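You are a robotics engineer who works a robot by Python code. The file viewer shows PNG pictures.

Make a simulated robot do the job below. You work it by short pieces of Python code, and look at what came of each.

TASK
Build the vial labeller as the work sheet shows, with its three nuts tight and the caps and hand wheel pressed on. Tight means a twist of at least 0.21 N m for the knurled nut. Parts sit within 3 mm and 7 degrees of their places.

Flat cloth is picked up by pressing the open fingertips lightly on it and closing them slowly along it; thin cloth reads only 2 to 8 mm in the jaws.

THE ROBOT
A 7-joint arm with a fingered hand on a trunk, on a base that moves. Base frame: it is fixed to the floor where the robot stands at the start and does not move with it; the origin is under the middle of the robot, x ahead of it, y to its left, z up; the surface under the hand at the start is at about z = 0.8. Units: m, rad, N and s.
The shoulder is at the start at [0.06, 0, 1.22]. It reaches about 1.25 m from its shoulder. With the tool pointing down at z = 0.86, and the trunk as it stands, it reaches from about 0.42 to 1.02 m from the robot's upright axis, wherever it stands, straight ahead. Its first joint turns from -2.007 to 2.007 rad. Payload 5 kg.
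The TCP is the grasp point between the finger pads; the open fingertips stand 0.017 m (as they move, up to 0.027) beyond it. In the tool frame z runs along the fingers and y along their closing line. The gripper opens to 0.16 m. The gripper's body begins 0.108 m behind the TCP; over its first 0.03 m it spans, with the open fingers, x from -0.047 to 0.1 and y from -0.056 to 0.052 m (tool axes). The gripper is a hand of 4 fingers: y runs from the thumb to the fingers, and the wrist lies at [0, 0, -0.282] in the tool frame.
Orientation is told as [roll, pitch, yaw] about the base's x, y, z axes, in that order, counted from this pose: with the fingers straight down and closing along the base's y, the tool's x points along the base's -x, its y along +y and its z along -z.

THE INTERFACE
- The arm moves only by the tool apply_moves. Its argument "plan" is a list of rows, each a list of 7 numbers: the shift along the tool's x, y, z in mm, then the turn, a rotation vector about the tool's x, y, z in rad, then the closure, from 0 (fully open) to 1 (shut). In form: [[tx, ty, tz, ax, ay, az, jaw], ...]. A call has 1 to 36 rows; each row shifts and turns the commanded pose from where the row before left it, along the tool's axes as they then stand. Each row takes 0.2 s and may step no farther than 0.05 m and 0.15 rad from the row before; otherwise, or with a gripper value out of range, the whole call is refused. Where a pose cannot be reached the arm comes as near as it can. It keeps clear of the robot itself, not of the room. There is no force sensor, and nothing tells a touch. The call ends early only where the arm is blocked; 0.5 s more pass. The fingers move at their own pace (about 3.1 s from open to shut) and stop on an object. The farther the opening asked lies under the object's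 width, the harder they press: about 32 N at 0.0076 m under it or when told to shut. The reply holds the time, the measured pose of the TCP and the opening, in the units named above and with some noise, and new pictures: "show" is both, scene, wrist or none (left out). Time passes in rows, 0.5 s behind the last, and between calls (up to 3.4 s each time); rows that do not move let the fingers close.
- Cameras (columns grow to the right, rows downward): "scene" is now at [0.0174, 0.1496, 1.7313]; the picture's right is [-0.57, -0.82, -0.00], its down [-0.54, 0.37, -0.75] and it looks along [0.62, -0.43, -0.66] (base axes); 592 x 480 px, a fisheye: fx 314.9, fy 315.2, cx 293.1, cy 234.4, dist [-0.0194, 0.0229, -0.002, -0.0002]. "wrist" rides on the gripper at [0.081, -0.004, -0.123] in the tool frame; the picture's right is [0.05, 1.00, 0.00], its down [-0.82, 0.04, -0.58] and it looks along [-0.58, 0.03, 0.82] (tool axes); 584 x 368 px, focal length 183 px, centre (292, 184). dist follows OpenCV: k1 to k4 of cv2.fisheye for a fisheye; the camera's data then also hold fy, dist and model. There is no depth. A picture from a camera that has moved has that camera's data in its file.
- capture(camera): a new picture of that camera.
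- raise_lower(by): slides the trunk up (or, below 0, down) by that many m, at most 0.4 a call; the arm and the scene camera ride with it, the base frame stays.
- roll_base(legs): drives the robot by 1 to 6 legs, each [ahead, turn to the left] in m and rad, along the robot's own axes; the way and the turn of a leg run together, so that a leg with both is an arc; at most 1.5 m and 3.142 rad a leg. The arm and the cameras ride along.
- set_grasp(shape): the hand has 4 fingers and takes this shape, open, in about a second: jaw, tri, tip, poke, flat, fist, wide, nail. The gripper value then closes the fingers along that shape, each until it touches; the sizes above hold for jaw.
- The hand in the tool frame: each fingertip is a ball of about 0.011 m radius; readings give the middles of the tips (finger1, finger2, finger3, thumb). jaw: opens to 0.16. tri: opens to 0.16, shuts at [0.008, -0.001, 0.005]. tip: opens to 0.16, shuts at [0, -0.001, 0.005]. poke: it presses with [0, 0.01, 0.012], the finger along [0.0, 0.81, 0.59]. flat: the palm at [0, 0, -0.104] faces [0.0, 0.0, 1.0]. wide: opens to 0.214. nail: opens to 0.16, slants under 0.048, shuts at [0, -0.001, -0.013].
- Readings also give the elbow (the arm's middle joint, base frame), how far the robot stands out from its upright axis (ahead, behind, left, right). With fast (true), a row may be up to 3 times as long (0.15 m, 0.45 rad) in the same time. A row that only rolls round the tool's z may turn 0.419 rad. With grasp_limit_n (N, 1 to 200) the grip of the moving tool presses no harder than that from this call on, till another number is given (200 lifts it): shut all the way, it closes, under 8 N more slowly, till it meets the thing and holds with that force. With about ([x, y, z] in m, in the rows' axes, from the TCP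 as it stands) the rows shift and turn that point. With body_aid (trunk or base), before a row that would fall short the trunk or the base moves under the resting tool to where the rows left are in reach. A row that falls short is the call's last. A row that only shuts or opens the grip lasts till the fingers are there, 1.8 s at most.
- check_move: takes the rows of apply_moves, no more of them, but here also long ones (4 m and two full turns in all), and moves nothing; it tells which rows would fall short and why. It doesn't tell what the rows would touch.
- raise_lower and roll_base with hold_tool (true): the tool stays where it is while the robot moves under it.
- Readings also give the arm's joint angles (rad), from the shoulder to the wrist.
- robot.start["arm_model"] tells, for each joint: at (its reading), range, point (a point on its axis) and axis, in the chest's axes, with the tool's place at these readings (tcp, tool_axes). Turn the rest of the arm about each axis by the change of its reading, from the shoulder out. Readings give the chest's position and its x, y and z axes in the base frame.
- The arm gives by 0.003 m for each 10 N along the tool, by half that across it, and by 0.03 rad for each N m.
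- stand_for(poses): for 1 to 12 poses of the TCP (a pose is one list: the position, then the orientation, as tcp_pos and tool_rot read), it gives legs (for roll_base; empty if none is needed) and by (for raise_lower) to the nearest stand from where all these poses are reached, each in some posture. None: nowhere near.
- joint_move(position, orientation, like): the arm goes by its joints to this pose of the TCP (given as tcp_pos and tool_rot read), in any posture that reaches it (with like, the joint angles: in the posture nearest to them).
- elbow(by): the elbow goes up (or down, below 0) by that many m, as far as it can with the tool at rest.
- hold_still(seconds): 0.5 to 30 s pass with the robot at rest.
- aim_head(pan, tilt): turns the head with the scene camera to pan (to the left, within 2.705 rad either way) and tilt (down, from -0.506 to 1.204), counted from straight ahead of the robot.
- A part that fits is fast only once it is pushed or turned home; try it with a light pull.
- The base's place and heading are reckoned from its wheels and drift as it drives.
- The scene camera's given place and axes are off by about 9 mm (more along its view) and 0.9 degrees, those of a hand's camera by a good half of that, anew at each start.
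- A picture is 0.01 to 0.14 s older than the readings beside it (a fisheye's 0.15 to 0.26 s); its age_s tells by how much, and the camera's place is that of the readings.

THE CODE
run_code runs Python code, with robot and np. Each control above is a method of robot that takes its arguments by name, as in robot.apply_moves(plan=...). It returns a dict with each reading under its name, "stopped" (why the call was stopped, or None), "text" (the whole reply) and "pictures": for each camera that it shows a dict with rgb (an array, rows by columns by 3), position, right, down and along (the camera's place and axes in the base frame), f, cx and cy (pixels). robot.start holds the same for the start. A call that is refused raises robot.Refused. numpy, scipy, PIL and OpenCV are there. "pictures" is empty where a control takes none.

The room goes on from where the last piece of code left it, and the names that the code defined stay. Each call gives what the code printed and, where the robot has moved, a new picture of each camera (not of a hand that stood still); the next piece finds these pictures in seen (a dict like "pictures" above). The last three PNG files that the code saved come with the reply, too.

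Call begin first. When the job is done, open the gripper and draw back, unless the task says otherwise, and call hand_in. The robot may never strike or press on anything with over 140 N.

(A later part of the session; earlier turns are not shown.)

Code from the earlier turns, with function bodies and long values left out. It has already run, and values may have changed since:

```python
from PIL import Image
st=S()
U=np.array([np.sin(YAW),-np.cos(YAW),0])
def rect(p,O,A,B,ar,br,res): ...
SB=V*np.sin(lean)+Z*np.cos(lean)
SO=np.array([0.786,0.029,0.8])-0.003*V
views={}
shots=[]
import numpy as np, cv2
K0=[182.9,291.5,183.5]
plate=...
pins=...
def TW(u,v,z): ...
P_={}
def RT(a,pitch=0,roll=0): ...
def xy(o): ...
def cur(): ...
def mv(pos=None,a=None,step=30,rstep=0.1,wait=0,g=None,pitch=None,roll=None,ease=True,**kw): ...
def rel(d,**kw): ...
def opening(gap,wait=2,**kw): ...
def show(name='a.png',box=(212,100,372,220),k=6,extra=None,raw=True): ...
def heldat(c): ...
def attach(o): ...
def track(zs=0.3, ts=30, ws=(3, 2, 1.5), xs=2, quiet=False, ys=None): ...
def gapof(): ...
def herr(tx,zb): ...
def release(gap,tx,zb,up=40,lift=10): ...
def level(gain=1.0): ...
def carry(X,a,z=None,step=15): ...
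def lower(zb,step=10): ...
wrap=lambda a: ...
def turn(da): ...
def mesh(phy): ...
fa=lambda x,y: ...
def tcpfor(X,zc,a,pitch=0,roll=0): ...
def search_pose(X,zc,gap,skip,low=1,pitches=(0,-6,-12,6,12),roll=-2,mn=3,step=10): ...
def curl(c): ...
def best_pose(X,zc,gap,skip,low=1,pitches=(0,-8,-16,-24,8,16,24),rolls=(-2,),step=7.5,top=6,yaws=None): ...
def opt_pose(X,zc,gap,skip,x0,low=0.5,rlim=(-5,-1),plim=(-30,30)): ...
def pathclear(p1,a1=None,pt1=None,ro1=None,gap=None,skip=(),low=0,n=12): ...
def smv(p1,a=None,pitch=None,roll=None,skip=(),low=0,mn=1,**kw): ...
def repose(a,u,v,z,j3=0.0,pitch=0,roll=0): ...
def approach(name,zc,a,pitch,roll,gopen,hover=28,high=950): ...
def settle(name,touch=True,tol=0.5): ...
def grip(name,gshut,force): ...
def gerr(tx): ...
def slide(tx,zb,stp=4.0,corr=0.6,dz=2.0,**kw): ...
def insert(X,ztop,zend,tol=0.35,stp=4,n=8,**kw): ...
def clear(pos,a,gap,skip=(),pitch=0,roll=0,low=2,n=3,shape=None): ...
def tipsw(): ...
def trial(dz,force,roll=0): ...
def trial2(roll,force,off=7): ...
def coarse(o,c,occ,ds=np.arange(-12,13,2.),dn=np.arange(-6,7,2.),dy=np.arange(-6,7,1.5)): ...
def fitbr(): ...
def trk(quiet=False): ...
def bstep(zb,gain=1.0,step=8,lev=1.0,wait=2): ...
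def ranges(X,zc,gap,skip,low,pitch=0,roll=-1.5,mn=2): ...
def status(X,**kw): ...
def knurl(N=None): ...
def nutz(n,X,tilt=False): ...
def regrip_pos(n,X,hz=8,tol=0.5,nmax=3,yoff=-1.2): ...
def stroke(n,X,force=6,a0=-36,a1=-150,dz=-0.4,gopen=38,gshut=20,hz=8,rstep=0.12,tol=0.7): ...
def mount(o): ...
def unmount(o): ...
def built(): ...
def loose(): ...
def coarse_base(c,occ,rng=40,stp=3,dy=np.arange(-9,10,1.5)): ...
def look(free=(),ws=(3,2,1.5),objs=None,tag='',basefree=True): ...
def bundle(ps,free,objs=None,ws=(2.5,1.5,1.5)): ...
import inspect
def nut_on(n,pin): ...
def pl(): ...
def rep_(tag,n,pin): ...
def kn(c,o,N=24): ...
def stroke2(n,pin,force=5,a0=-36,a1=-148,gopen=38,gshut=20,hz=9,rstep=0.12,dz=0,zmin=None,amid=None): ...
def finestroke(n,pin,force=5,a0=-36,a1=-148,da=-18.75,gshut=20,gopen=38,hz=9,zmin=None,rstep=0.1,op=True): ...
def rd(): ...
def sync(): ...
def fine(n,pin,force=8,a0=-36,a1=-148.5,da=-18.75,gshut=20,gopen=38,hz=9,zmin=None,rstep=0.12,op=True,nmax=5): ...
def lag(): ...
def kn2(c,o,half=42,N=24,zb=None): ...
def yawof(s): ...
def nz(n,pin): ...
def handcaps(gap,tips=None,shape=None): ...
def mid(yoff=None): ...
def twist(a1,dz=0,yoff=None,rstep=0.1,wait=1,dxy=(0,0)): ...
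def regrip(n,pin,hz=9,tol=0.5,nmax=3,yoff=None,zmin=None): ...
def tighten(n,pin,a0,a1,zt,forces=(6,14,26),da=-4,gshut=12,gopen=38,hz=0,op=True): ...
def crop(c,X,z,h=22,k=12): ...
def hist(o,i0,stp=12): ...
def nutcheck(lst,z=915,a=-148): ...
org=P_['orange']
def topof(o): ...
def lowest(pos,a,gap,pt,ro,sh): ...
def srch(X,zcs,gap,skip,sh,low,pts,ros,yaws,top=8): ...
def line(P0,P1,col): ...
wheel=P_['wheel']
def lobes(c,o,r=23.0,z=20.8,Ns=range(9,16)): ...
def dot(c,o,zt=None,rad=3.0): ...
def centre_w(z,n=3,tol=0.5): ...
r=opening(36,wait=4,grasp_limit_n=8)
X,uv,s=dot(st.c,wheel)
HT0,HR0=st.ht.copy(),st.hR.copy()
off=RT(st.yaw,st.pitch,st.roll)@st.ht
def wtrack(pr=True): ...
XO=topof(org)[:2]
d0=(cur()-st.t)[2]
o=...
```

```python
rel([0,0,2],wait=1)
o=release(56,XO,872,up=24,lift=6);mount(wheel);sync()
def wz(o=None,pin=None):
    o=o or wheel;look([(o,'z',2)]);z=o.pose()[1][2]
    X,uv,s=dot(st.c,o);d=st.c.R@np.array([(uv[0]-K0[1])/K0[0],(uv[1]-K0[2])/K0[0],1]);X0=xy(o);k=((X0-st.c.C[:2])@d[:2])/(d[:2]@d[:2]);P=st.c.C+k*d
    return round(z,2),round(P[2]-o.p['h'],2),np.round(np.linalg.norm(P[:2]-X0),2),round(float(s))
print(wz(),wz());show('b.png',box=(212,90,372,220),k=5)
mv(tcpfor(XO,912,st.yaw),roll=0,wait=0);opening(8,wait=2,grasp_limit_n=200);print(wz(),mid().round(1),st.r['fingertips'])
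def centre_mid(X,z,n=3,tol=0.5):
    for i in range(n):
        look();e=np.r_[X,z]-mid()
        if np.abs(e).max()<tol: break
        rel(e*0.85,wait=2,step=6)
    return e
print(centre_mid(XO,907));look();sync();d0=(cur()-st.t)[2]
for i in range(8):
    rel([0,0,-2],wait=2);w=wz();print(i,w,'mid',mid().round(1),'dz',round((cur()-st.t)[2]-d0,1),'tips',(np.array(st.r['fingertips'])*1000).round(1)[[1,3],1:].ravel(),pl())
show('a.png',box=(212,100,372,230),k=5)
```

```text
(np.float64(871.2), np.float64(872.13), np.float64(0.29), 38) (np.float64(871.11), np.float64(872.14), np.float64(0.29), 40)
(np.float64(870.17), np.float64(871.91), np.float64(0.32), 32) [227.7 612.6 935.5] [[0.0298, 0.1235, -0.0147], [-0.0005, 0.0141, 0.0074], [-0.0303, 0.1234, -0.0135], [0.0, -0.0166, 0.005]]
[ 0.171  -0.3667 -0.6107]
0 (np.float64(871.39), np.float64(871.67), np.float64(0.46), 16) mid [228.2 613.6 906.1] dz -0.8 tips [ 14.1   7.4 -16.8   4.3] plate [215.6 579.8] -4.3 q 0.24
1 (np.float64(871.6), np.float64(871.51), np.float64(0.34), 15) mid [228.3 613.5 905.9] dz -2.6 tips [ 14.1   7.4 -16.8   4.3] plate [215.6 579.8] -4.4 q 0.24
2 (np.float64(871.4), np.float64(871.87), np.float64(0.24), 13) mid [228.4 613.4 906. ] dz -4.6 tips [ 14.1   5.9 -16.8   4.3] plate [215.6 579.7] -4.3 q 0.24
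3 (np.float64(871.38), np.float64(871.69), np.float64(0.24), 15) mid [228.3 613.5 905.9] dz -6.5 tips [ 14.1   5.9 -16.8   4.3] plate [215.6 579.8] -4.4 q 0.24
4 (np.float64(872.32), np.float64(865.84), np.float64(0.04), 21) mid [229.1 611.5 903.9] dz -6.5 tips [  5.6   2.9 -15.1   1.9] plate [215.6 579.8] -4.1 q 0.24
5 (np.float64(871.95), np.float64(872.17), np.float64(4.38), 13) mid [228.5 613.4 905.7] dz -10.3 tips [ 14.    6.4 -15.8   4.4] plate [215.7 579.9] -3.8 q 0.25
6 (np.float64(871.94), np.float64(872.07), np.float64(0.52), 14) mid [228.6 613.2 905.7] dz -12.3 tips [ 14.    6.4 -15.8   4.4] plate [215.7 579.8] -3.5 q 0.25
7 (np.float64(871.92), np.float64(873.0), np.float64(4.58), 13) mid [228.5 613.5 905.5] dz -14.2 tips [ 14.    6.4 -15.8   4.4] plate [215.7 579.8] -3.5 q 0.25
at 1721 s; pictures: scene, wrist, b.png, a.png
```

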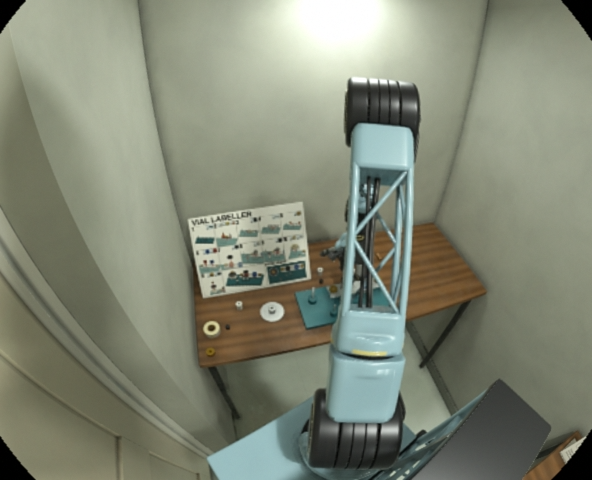

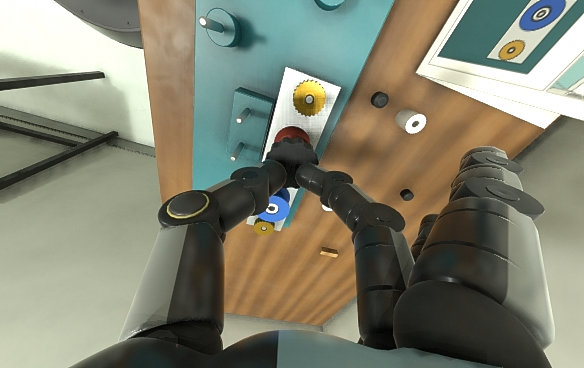

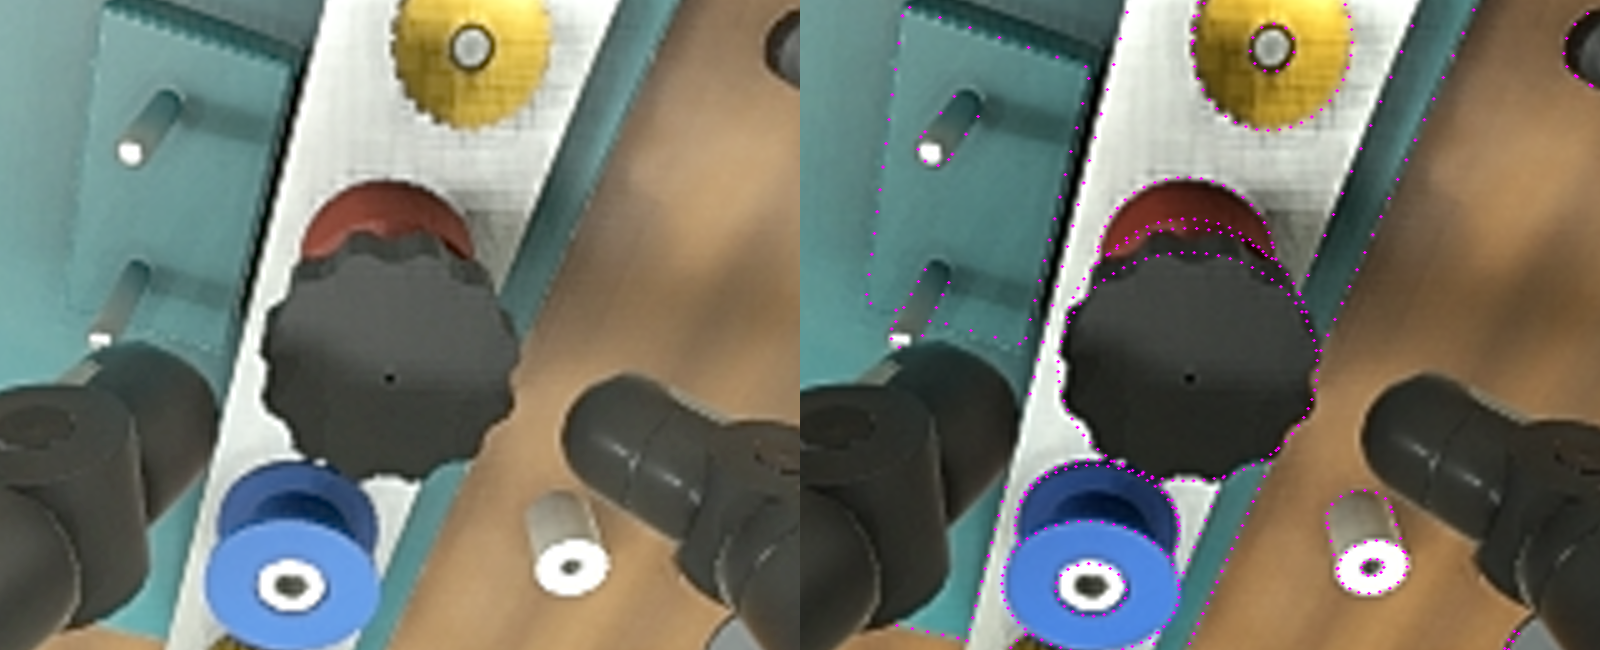

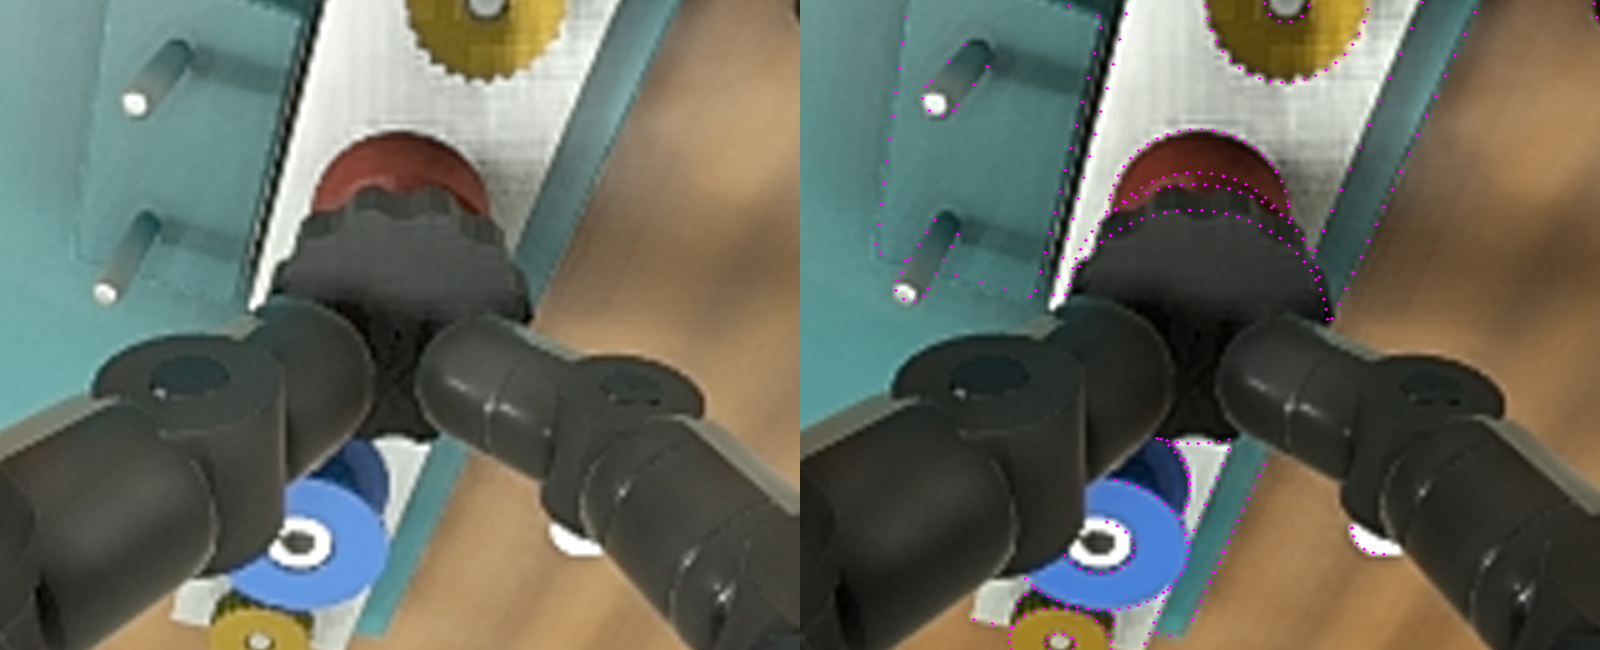

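```python
rel([0,0,20],step=4,wait=2);print(wz(),mid().round(1),(cur()-st.t).round(1));rel([0,0,20],step=8,wait=2);opening(40,wait=2);print(wz(),wz(),pl())
print([ (i,s['tag']) for i,s in enumerate(shots) if s['tag']][:60])
import os;print(sorted(os.listdir('.'))[:80])
```

```text
(np.float64(871.58), np.float64(871.97), np.float64(0.68), 21) [227.8 613.6 912.4] [ 0.5  1.  -1. ]
(np.float64(870.92), np.float64(872.21), np.float64(0.79), 32) (np.float64(870.74), np.float64(872.21), np.float64(0.77), 33) plate [215.7 579.8] -3.6 q 0.25
(a, b, d=0.19)
[(0, 'cal'), (1, 'cal'), (2, 'cal'), (3, 'cal'), (4, 'cal'), (5, 'cal'), (6, 'cal'), (7, 'cal'), (8, 'cal'), (9, 'cal'), (10, 'cal'), (11, 'cal'), (12, 'cal'), (13, 'cal'), (14, 'cal'), (15, 'cal'), (16, 'cal'), (17, 'cal'), (18, 'back'), (19, 'back'), (20, 'back'), (21, 'back'), (22, 'back'), (23, 'back'), (24, 'back'), (25, 'back'), (26, 'back'), (27, 'back'), (28, 'back'), (29, 'back'), (30, 'left'), (31, 'left'), (32, 'left'), (33, 'left'), (34, 'left'), (35, 'left'), (36, 'left'), (37, 'left'), (38, 'fing'), (39, 'fing'), (40, 'fing'), (41, 'fing'), (57, 'nail'), (58, 'nail'), (59, 'nail'), (60, 'nail')]
['.link', '.mark', '.new', '.shown', 'a.png', 'b.png', 'c.png', 'now.json', 'pics', 'printed.txt', 'shots.pkl', 'vis.py']
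at 1726 s; pictures: scene, wrist
```

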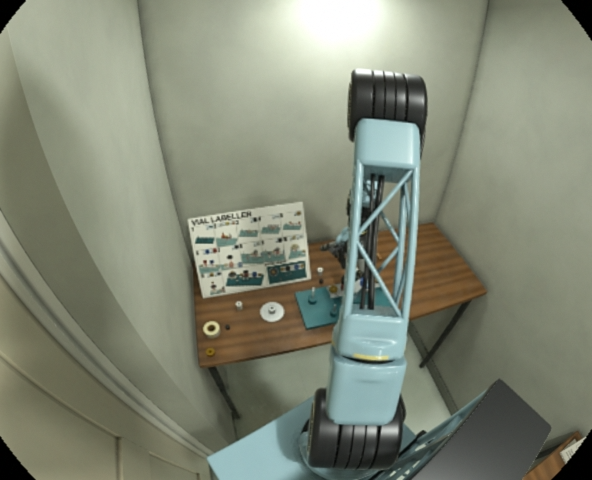

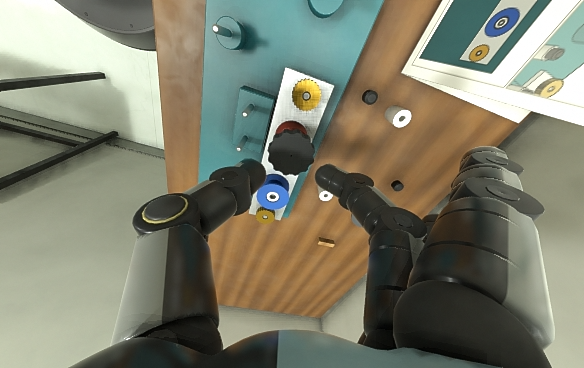

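```python
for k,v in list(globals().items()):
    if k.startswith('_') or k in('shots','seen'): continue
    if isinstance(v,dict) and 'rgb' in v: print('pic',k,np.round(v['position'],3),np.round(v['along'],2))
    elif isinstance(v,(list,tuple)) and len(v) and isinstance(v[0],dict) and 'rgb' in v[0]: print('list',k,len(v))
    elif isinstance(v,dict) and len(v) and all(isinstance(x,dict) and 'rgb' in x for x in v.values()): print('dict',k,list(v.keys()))
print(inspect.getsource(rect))
for k in ('SO','U','SB','SN'): print(k,globals().get(k) if np.size(globals().get(k))<10 else 'overwritten')
```

```text
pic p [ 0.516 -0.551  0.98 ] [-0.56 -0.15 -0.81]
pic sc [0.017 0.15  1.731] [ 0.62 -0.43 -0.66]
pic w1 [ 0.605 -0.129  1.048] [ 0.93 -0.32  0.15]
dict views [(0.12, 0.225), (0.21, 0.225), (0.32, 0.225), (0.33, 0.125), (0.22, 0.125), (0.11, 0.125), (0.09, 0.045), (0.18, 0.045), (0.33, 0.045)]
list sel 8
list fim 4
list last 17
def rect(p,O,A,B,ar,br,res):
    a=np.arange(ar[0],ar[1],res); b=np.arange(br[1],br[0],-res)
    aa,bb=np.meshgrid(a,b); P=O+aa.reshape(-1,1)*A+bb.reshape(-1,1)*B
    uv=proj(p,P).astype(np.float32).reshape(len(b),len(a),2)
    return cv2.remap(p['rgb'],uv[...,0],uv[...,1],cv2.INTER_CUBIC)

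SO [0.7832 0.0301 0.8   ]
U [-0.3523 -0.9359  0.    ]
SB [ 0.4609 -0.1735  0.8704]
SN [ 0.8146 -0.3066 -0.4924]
at 1726 s; pictures: none, as the robot has not moved
```

```python
a=rect(views[(0.11,0.125)],SO,U,SB,(0.04,0.27),(0.07,0.19),0.00015);Image.fromarray(a).save('a.png')
b=rect(views[(0.18,0.045)],SO,U,SB,(0.07,0.31),(-0.005,0.10),0.00015);Image.fromarray(b).save('b.png')
```

```text
at 1726 s; pictures: a.png, b.png
```

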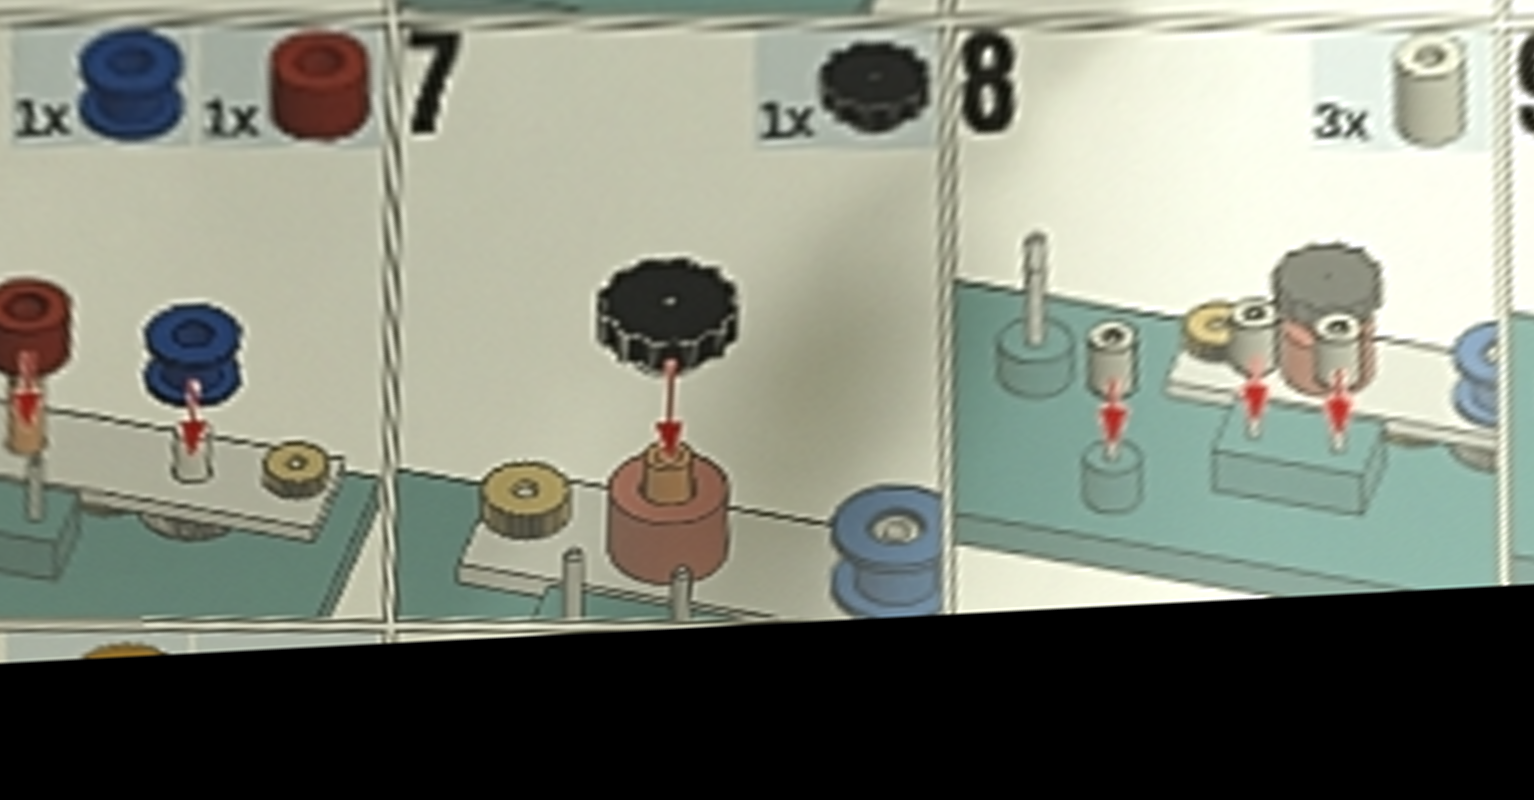

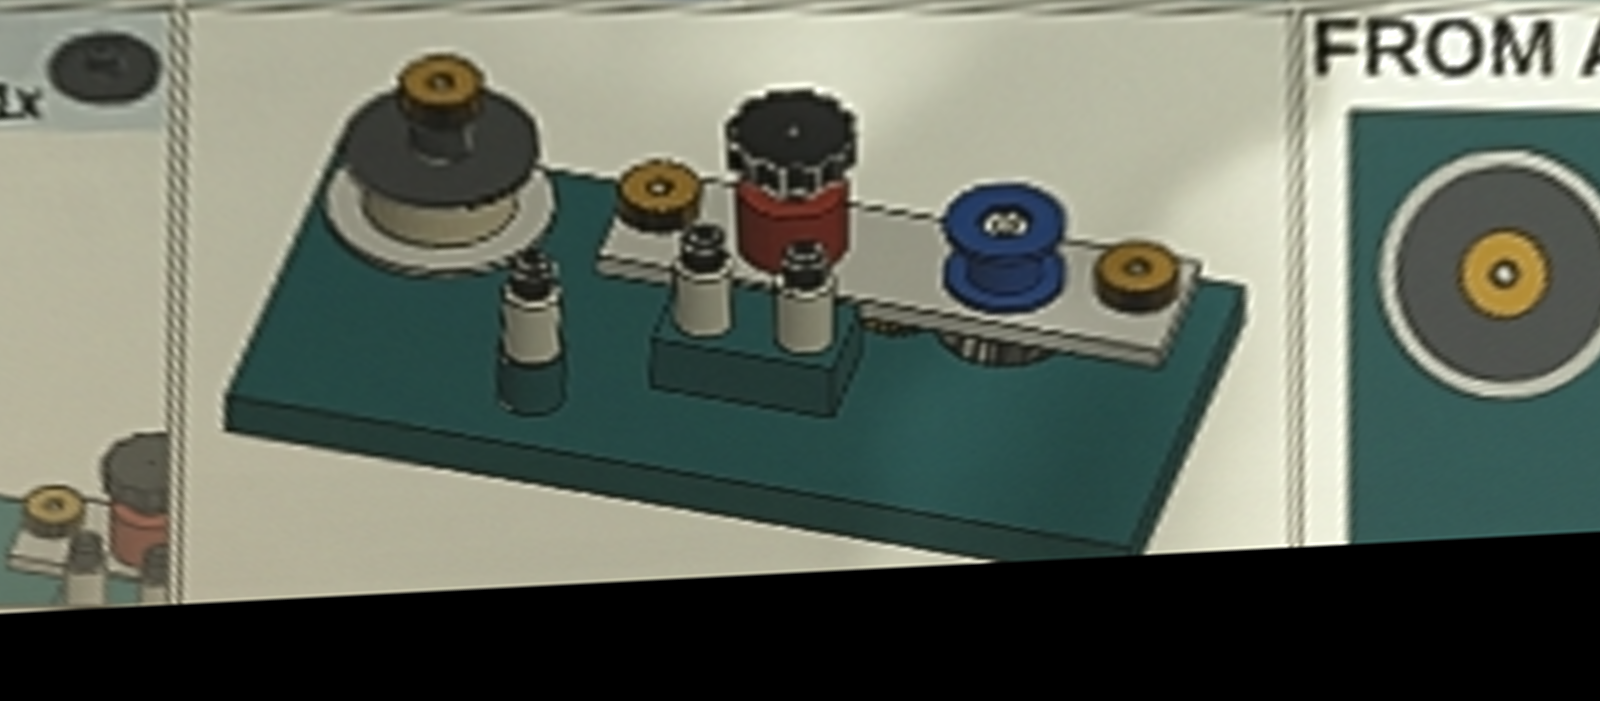

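```python
res=0.00006
big=rect(views[(0.18,0.045)],SO,U,SB,(0.11,0.26),(0.025,0.10),res);g=big.astype(np.float32)
def topx(p): return np.array([(0.07+p[0]*0.00015-0.11)/res,p[1]*0.00015/res])
def blob(p,fn,rx,ry):
    c=topx(p);yy,xx=np.mgrid[:g.shape[0],:g.shape[1]]
    for i in range(3):
        m=(((xx-c[0])/rx)**2+((yy-c[1])/ry)**2<1)&fn(g);m=cv2.morphologyEx(m.astype(np.uint8),cv2.MORPH_CLOSE,np.ones((3,3)))
        cs=max(cv2.findContours(m,cv2.RETR_EXTERNAL,cv2.CHAIN_APPROX_NONE)[0],key=cv2.contourArea);e=cv2.fitEllipse(cv2.convexHull(cs));c=np.array(e[0])
    return e
ye=lambda g:(g[...,0]>105)&(g[...,0]-g[...,2]>50)
eL,eR,eN=blob((659,187),ye,125,85),blob((1137,268),ye,125,85),blob((441,82),ye,125,85);print(eL,eR,eN)
c=topx((794,131)).astype(int);w=g[c[1]-25:c[1]+26,c[0]-25:c[0]+26].mean(2);w=np.clip(w-np.median(w)-0.3*(w.max()-np.median(w)),0,None);yy,xx=np.mgrid[-25:26,-25:26];D=c+[(w*xx).sum()/w.sum(),(w*yy).sum()/w.sum()];print('dot',D)
L,Rr=np.array(eL[0]),np.array(eR[0]);eu=(Rr-L)/180;az=np.radians(15);s=eu[0]/np.cos(az);se=eu[1]/s/np.sin(az);ce=np.sqrt(1-se**2);print(s,se,ce)
ev=np.array([s*np.sin(az),-s*np.cos(az)*se]);ez=np.array([0,-s*ce])
def PX(u,v,z): return L+eu*u+ev*v+ez*(z-855.3)
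print('wheel top z',855.3+(PX(50,0,855.3)[1]-D[1])/(s*ce),'x off',PX(50,0,0)[0]-D[0])
print('reel nut top z',855.3+(PX(-80,-10,855.3)[1]-eN[0][1])/(s*ce),PX(-80,-10,0)[0]-eN[0][0])
im=np.clip((g/255)**0.7*255,0,255).astype(np.uint8).copy()
def circ(u,v,z,r,col=(255,0,255)):
    for t in np.linspace(0,2*np.pi,50): cv2.circle(im,tuple(PX(u+r*np.cos(t),v+r*np.sin(t),z).round().astype(int)),2,col,-1)
circ(0,0,855.3,14.6);circ(180,0,855.3,14.6);circ(130,0,866.5,22);circ(130,0,841,22,(0,255,0));circ(50,0,841,20,(0,255,0));circ(50,0,866.3,20);circ(50,0,892.9,23.8,(0,255,255))
for u,v in((-25,-85),(31,-53),(69,-53)): circ(u,v,840,10.6,(0,255,0));circ(u,v,865.3,10.6)
Image.fromarray(im[:1100,:2400]).resize((1920,880),Image.LANCZOS).save('a.png')
```

```text
((982.4024047851562, 465.78704833984375), (113.8074722290039, 177.9354248046875), 90.56593322753906) ((2178.35693359375, 669.420166015625), (105.80648803710938, 175.81898498535156), 90.98092651367188) ((434.0103454589844, 204.2000732421875), (101.40666961669922, 168.6282196044922), 91.48664855957031)
dot [1316.3378  328.4075]
6.8785735362727864 0.6354498628194056 0.772142131892049
wheel top z 891.8158422286645 x off -1.7258219031180033
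reel nut top z 895.4608698301462 -0.9463451542368944
at 1726 s; pictures: a.png
```

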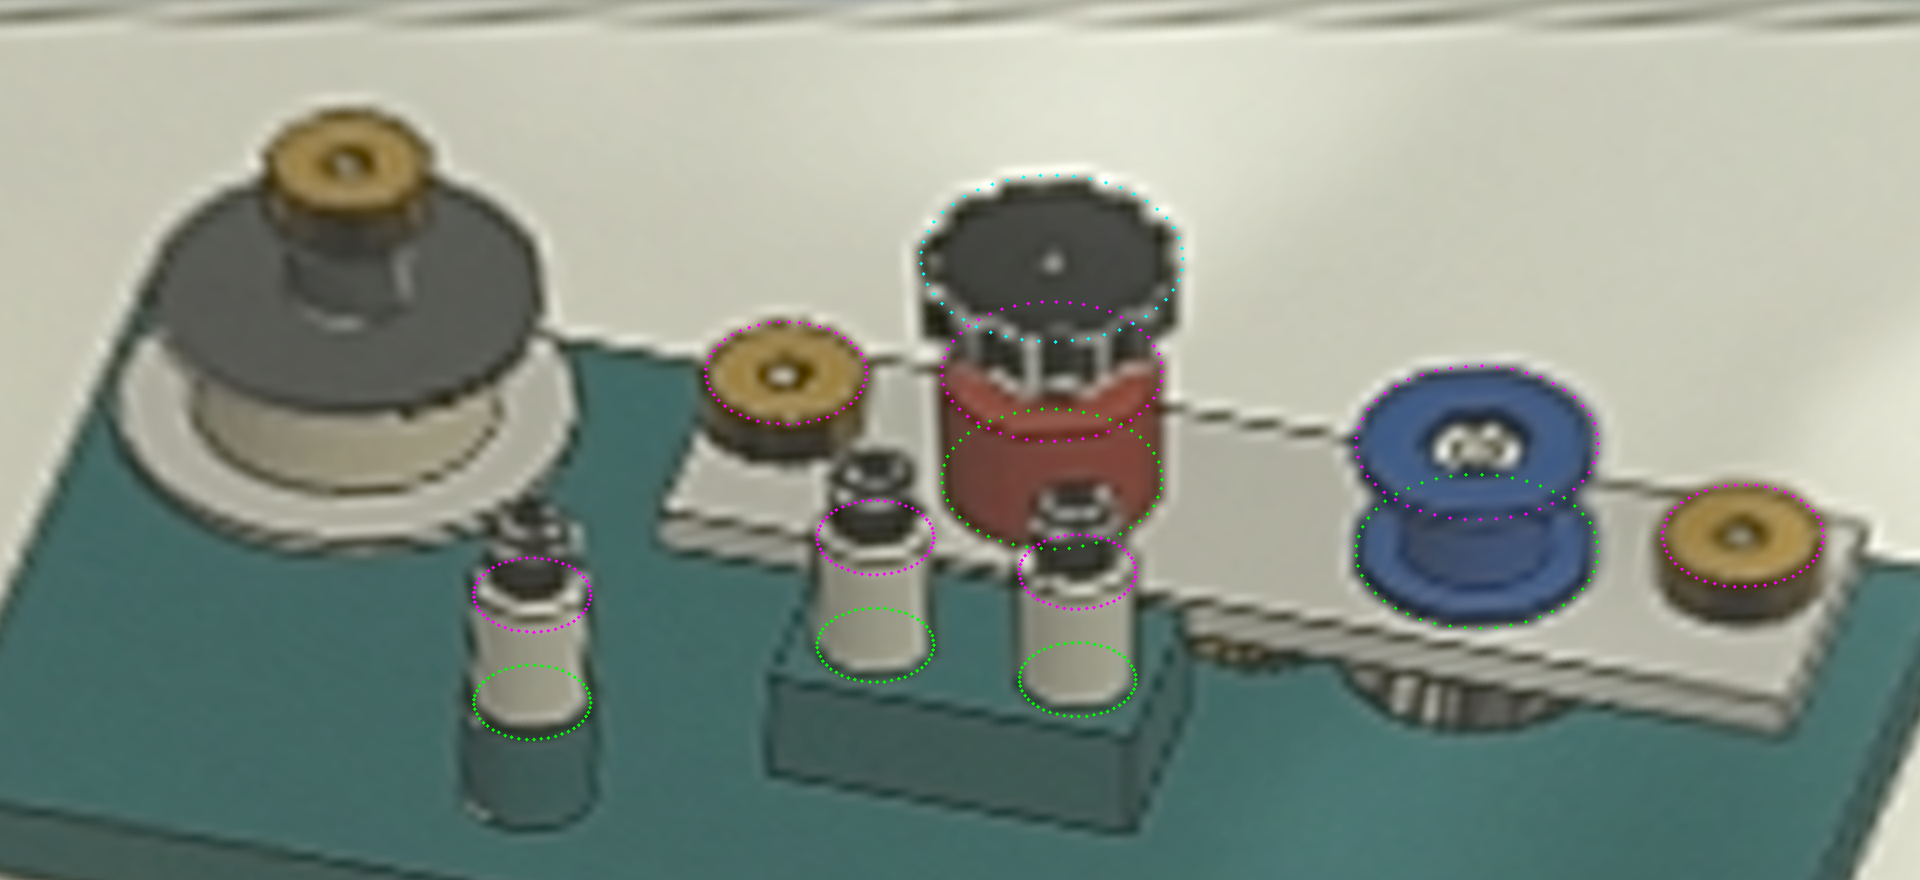

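```python
def tri_dot(o,views_,X):
    A=np.zeros((3,3));b=np.zeros(3)
    for a,z in views_:
        smv(tcpfor(X,z,a),a=a,step=25,wait=2);look();_,uv,s=dot(st.c,o);d=st.c.R@np.array([(uv[0]-K0[1])/K0[0],(uv[1]-K0[2])/K0[0],1]);d/=np.linalg.norm(d)
        M=np.eye(3)-np.outer(d,d);A+=M;b+=M@st.c.C
    return np.linalg.solve(A,b)
wheel.p['z']=872-plate.pose()[1][2];sync()
VW=[(-75,915),(-165,915),(-255,915)]
print('top before',tri_dot(wheel,VW,XO).round(2))
mv(tcpfor(XO,915,-90),a=-90,wait=0);opening(3,wait=2);print(centre_mid(XO,908));look();sync()
z0=cur()[2]
for dz in (-8,-6,-4,-4):
    rel([0,0,dz],step=3,wait=3);look();print('mid',mid().round(1),'dz',round((cur()-st.t)[2],1),'tips',(np.array(st.r['fingertips'])*1000).round(1)[[1,3],1:].ravel(),pl())
rel([0,0,30],step=5,wait=1);opening(40,wait=1);look();sync()
print('top after',tri_dot(wheel,VW,XO).round(2),pl())
```

```text
top before [227.21 614.7  892.97]
[ 0.1662 -0.1944 -0.9899]
mid [227.1 613.4 904.8] dz -5.0 tips [ 6.9  5.5 -9.2  2.8] plate [215.6 579.9] -3.6 q 0.25
mid [227.  613.4 904.5] dz -10.6 tips [ 6.5  4.9 -9.2  2.8] plate [215.6 579.9] -3.9 q 0.27
mid [227.1 613.5 904.3] dz -14.4 tips [ 6.5  4.9 -9.   2.5] plate [215.6 579.8] -3.7 q 0.27
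mid [227.  613.5 904. ] dz -18.2 tips [ 6.5  4.9 -9.   2.5] plate [215.6 579.9] -3.7 q 0.24
top after [227.02 614.88 892.86] plate [215.6 579.9] -4.8 q 0.25
at 1765 s; pictures: scene, wrist
```

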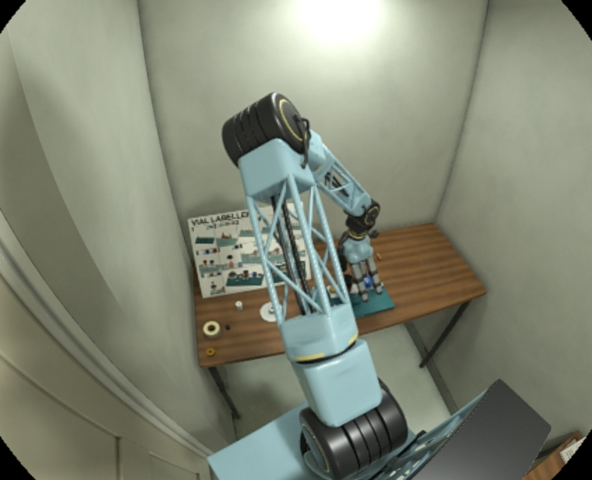

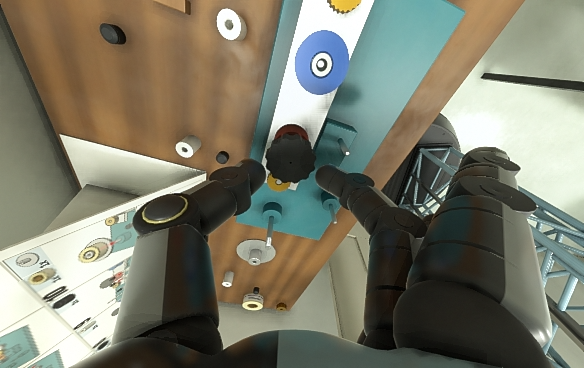

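```python
opening(57,wait=0);smv(tcpfor(XO,915,-75,0,-1.5),a=-75,roll=-1.5,step=25,wait=2);look();sync()
XO=np.array([227.1,614.7]);print(centre_mid(XO,900,n=2),centre_mid(XO,887,n=4))
r=opening(36,wait=4,grasp_limit_n=8);look();sync();print(r['finger_gap'],dot(st.c,wheel)[1]);zb0=wheel.pose()[1][2];t0=st.t[2];unmount(wheel);attach(wheel);HT0,HR0=st.ht.copy(),st.hR.copy()
for i in range(7):
    rel([0,0,1.6],wait=2);o=wtrack();up=st.t[2]-t0
    if (cur()-st.t)[2]>2.2 or up>7.6: break
show('a.png',box=(212,100,372,230),k=5);print('rose',up,pl())
```

```text
[ 0.0466  0.0056 -2.8381] [ 0.0385 -0.1316 -0.042 ]
0.0393 [289.688  179.4052]
  err [-0.13 -0.84] z 873.67 dot px [289.74 179.45] fit ax [-8. -5.] gap 39.0 d [-0.1 -0.1 -0.1] tips [ 30.5   6.2 -32.9   4.3] q 0.24
  err [ 0.87 -0.69] z 874.68 dot px [289.58 179.18] fit ax [-16. -11.] gap 38.8 d [ 0.7 -0.2  0.5] tips [ 30.5   6.2 -32.9   4.3] q 0.25
  err [ 1.04 -0.42] z 875.22 dot px [289.32 178.79] fit ax [-19.  -3.] gap 38.6 d [ 0.5 -0.2  1.6] tips [ 29.    6.  -32.9   4.3] q 0.24
  err [ 1.49 -0.13] z 876.2 dot px [289.1  178.16] fit ax [-41.   2.] gap 38.3 d [ 0.5 -0.3  2.2] tips [ 28.6   7.2 -33.5   4.9] q 0.24
  err [2.4  0.08] z 877.61 dot px [289.08 177.07] fit ax [-46.  16.] gap 38.0 d [ 0.4 -0.3  2.4] tips [ 28.6   7.2 -33.5   4.9] q 0.23
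rose 5.610789446915874 plate [215.5 579.8] -3.5 q 0.23
at 1784 s; pictures: scene, wrist, a.png
```

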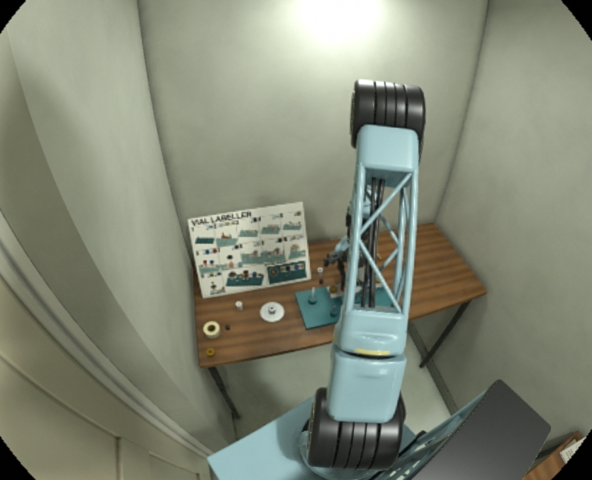

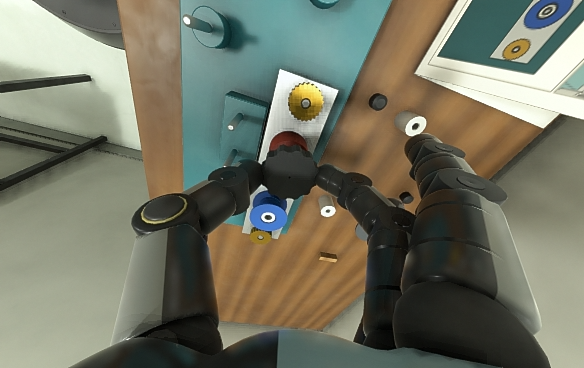

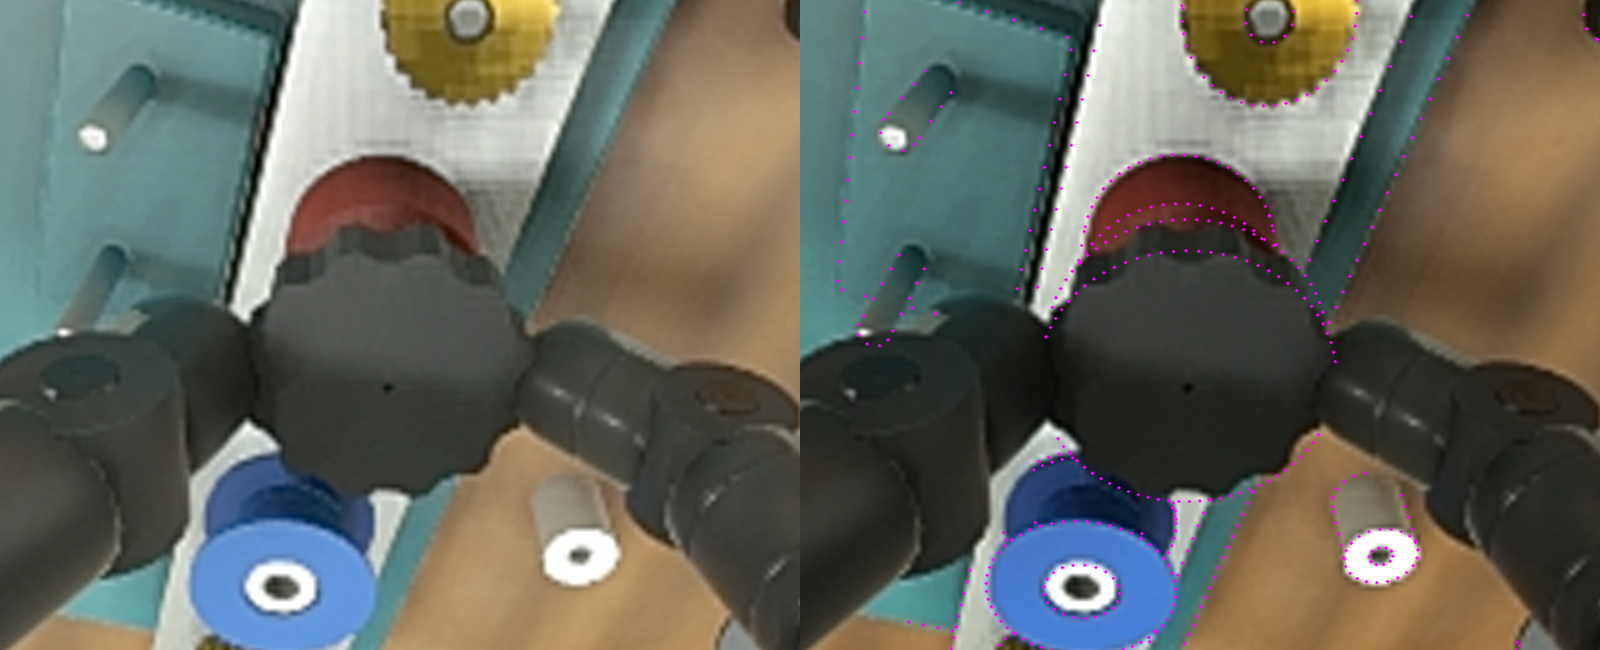

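```python
rel([0,0,-4.6],step=2,wait=2)
o=release(57,XO,872.1,up=26,lift=6);mount(wheel);sync()
mv(tcpfor(XO,912,-75),roll=0,wait=0);opening(3,wait=2,grasp_limit_n=200);centre_mid(XO,908,n=2);rel([0,0,-9],step=3,wait=2);look();print('mid',mid().round(1),(cur()-st.t).round(1))
rel([0,0,20],step=5,wait=1);opening(33,wait=1);look();sync();print(wz());wheel.p['z']=872.1-plate.pose()[1][2]
mv([*cur()[:2],950],step=20)
for k in ('r1','r2','r3'): print(k,ranges(xy(pins[k]),858,30,[k],1))
for k in ('rol1','rol2','rol3'): print(k,P_[k].p,ranges(xy(P_[k]),819,31,[k],1))
```

```text
mid [227.5 615.  904.7] [ -0.1   0.1 -29.4]
(np.float64(871.41), np.float64(871.43), np.float64(0.1), 32)
r1 [(-300, -188, 'r3'), (-168, -168, 'wheel'), (-96, -84, 'reel'), (-60, -48, 'reel'), (-24, 56, 'boss1')]
r2 [(-244, -208, 'r3'), (-64, -48, 'reel')]
r3 [(-300, -300, 'wheel'), (44, 56, 'wheel')]
rol1 {'x': -162.6947098091896, 'y': 649.5607611751968, 'z': 801.6, 'tx': 0.0, 'ty': 0.0, 'yaw': 0.0, 'r': 10.63602078159657, 'h': 24.92902242001836, 'ri': 3.4370312207127203} [(-292, -232, 'reeld'), (-204, -200, 'reeld'), (-172, -160, 'sheet'), (-20, 4, 'roll')]
rol2 {'x': 168.48324005530924, 'y': 739.0548656301985, 'z': 801.5711282938416, 'tx': 0.0, 'ty': 0.0, 'yaw': 0.0, 'r': 10.637308854387262, 'h': 25.47279665775302, 'ri': 3.3279958573436828} []
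rol3 {'x': 308.5475066355029, 'y': 699.3393491536837, 'z': 801.7353715827635, 'tx': 0.0, 'ty': 0.0, 'yaw': 0.0, 'r': 10.619725829779144, 'h': 25.299171493381444, 'ri': 3.412950286995142} [(-204, -132, 'disc'), (-64, 0, 'plate')]
at 1801 s; pictures: scene, wrist
```

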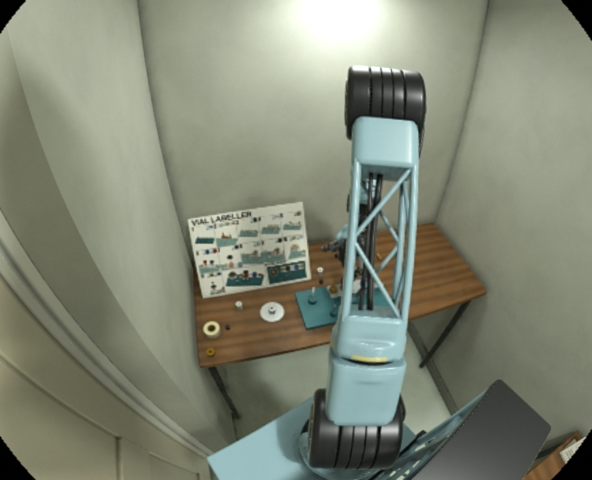

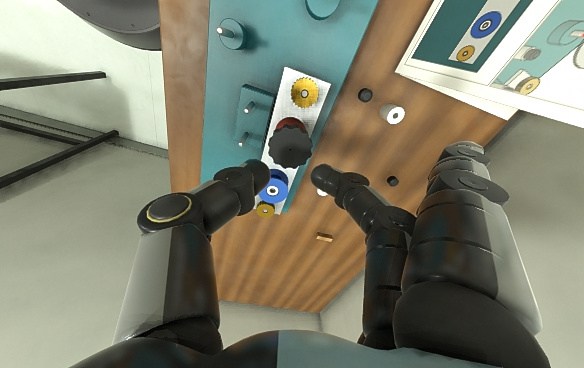

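```python
def sync(): look();st.p=TW(*st.t)
sync();print(st.t.round(1),st.r['joint angles'])
def rng(X,zc,gap,skip,low,pts=(0,),ro=-1.5,mn=2.5,A=np.arange(-290,66,4)):
    for pt in pts:
        cs=[clear(tcpfor(X,zc,a,pt,ro),a,gap,skip,pt,ro,low,n=1)[0] for a in A];v=np.array([c[1] for c in cs]);out=[];i=0
        while i<len(A):
            if v[i]>mn:
                j=i
                while j+1<len(A) and v[j+1]>mn: j+=1
                k=i+int(np.argmax(v[i:j+1]));out.append((int(A[i]),int(A[j]),'best',int(A[k]),cs[k]));i=j
            i+=1
        print('  pitch',pt,out)
# pretend the rollers are on r2, r3
sv_={k:(P_[k].p.copy()) for k in ('rol1','rol2','rol3')}
for k,pn in (('rol1','r1'),('rol2','r2'),('rol3','r3')): P_[k].p.update(x=xy(pins[pn])[0],y=xy(pins[pn])[1],z=840)
for k,pn in (('rol1','r1'),('rol2','r2'),('rol3','r3')):
    print(pn);rng(xy(pins[pn]),863,28,[k,pn],1,pts=(0,-12,12))
for k in sv_: P_[k].p=sv_[k]
for k in ('rol1','rol2','rol3'):
    print(k);rng(xy(P_[k]),821,30,[k],1,pts=(0,-12,12))
```

```text
[226.7 615.6 949.1] [0.707, 0.634, -0.089, 1.95, 0.108, 0.562, -0.77]
r1
  pitch 0 [(-290, -190, 'best', -290, ('boss1', 15.5)), (-94, -86, 'best', -86, ('nut3', 7.8)), (-58, -50, 'best', -54, ('reel', 15.1)), (-26, 62, 'best', -10, ('boss1', 15.5))]
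  pitch -12 [(-290, -194, 'best', -290, ('boss1', 15.5)), (-98, -90, 'best', -94, ('wheel', 10.5)), (-62, -50, 'best', -58, ('reel', 12.8)), (-30, 62, 'best', -22, ('boss1', 15.5))]
  pitch 12 [(-290, -186, 'best', -290, ('boss1', 15.5)), (-170, -166, 'best', -166, ('wheel', 3.8)), (-86, -78, 'best', -82, ('nut3', 5.0)), (-58, -46, 'best', -50, ('reel', 12.6)), (-18, 62, 'best', -10, ('boss1', 15.5))]
r2
  pitch 0 [(-242, -222, 'best', -234, ('wheel', 9.2)), (-66, -46, 'best', -58, ('wheel', 8.6))]
  pitch -12 [(-234, -222, 'best', -230, ('wheel', 6.6)), (-70, -50, 'best', -58, ('rol3', 10.3))]
  pitch 12 [(-250, -222, 'best', -238, ('nut3', 10.1)), (-58, -46, 'best', -54, ('wheel', 7.4))]
r3
  pitch 0 [(-138, -134, 'best', -134, ('blue', 3.3)), (46, 62, 'best', 54, ('wheel', 7.9))]
  pitch -12 [(-290, -290, 'best', -290, ('wheel', 2.9)), (-134, -122, 'best', -134, ('rol2', 3.8)), (42, 62, 'best', 58, ('wheel', 10.6))]
  pitch 12 [(50, 54, 'best', 50, ('wheel', 5.3))]
rol1
  pitch 0 [(-290, -230, 'best', -274, ('table', 17.2)), (-202, -198, 'best', -202, ('reeld', 8.7)), (-170, -158, 'best', -166, ('sheet', 14.4)), (-22, 6, 'best', -10, ('table', 17.2))]
  pitch -12 [(-290, -230, 'best', -290, ('table', 10.8)), (-202, -198, 'best', -202, ('reeld', 8.2)), (-174, -162, 'best', -166, ('sheet', 9.9)), (-26, 2, 'best', -18, ('table', 10.8)), (38, 42, 'best', 38, ('roll', 3.1)), (62, 62, 'best', 62, ('roll', 3.3))]
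  pitch 12 [(-290, -226, 'best', -274, ('table', 10.8)), (-206, -198, 'best', -202, ('reeld', 8.3)), (-170, -154, 'best', -162, ('reeld', 9.1)), (-18, 10, 'best', -14, ('sheet', 10.8)), (34, 34, 'best', 34, ('roll', 4.3))]
rol2
  pitch 0 []
  pitch -12 []
  pitch 12 [(-158, -134, 'best', -138, ('cap2', 9.1)), (38, 42, 'best', 38, ('sheet', 5.2))]
rol3
  pitch 0 [(-202, -134, 'best', -186, ('table', 17.2)), (-66, -2, 'best', -14, ('rol2', 16.6))]
  pitch -12 [(-206, -134, 'best', -198, ('table', 10.8)), (-110, -106, 'best', -110, ('plate', 3.4)), (-50, -38, 'best', -42, ('plate', 9.6)), (-26, -2, 'best', -18, ('table', 10.8))]
  pitch 12 [(-198, -130, 'best', -190, ('table', 10.8)), (-74, -62, 'best', -62, ('plate', 5.0)), (-46, -6, 'best', -42, ('cap3', 10.8)), (6, 6, 'best', 6, ('rol2', 4.8))]
at 1801 s; pictures: none, as the robot has not moved
```

```python
approach('rol3',821,-14,0,-1.5,32)
settle('rol3',False)
grip('rol3',12,5)
show('a.png',box=(232,120,352,220),k=7)
```

```text
clear [('rol2', 16.6), ('cap2', 21.6), ('plate', 22.0)]
 centre err [-0.51  0.84  0.23] D [ 0.5 -0.   0.5 -1.7 -0.3  0.9] n 1197 part [308.61 699.44]
 ?? base fit: moved 0.2 q 0.53
 centre err [0.22 1.08 0.1 ] D [ 0.7  0.1  0.6 -1.3  1.2 -0.2] n 1225 part [308.66 699.48]
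 ?? base fit: moved 0.22 q 0.52
 centre err [-0.05 -0.23  0.37] D [ 0.1 -0.3  0.7 -1.7  1.1  1.3] n 1177 part [308.59 699.53]
 ?? base fit: moved 0.21 q 0.51
 before closing: mid [308.57 699.82 820.53] [308.51 699.54] cmd-true [0.2 0.5 0.8]
 gap 0.019 [[30.0, 104.0, -0.0], [-0.0, 18.0, 6.0], [-30.0, 102.0, 1.0], [-1.0, -21.0, 4.0]]
 ?? base fit: moved 0.34 q 0.47
 held: base [309.54 699.68 801.73] tilt [-6. -7.] in tool [ 0.02 -1.52 23.38] ax [ 1. 35.] n 158 med 0.12 sd [0.05 0.06 0.05 4.15 4.16] gap 0.019
 ?? base fit: moved 0.45 q 0.46
 held: base [310.01 699.06 808.71] tilt [-9. -8.] in tool [ 0.07 -1.58 23.38] ax [-1. 38.] n 160 med 0.14 sd [0.05 0.06 0.05 4.39 4.46] gap 0.019
at 1813 s; pictures: scene, wrist, a.png
```

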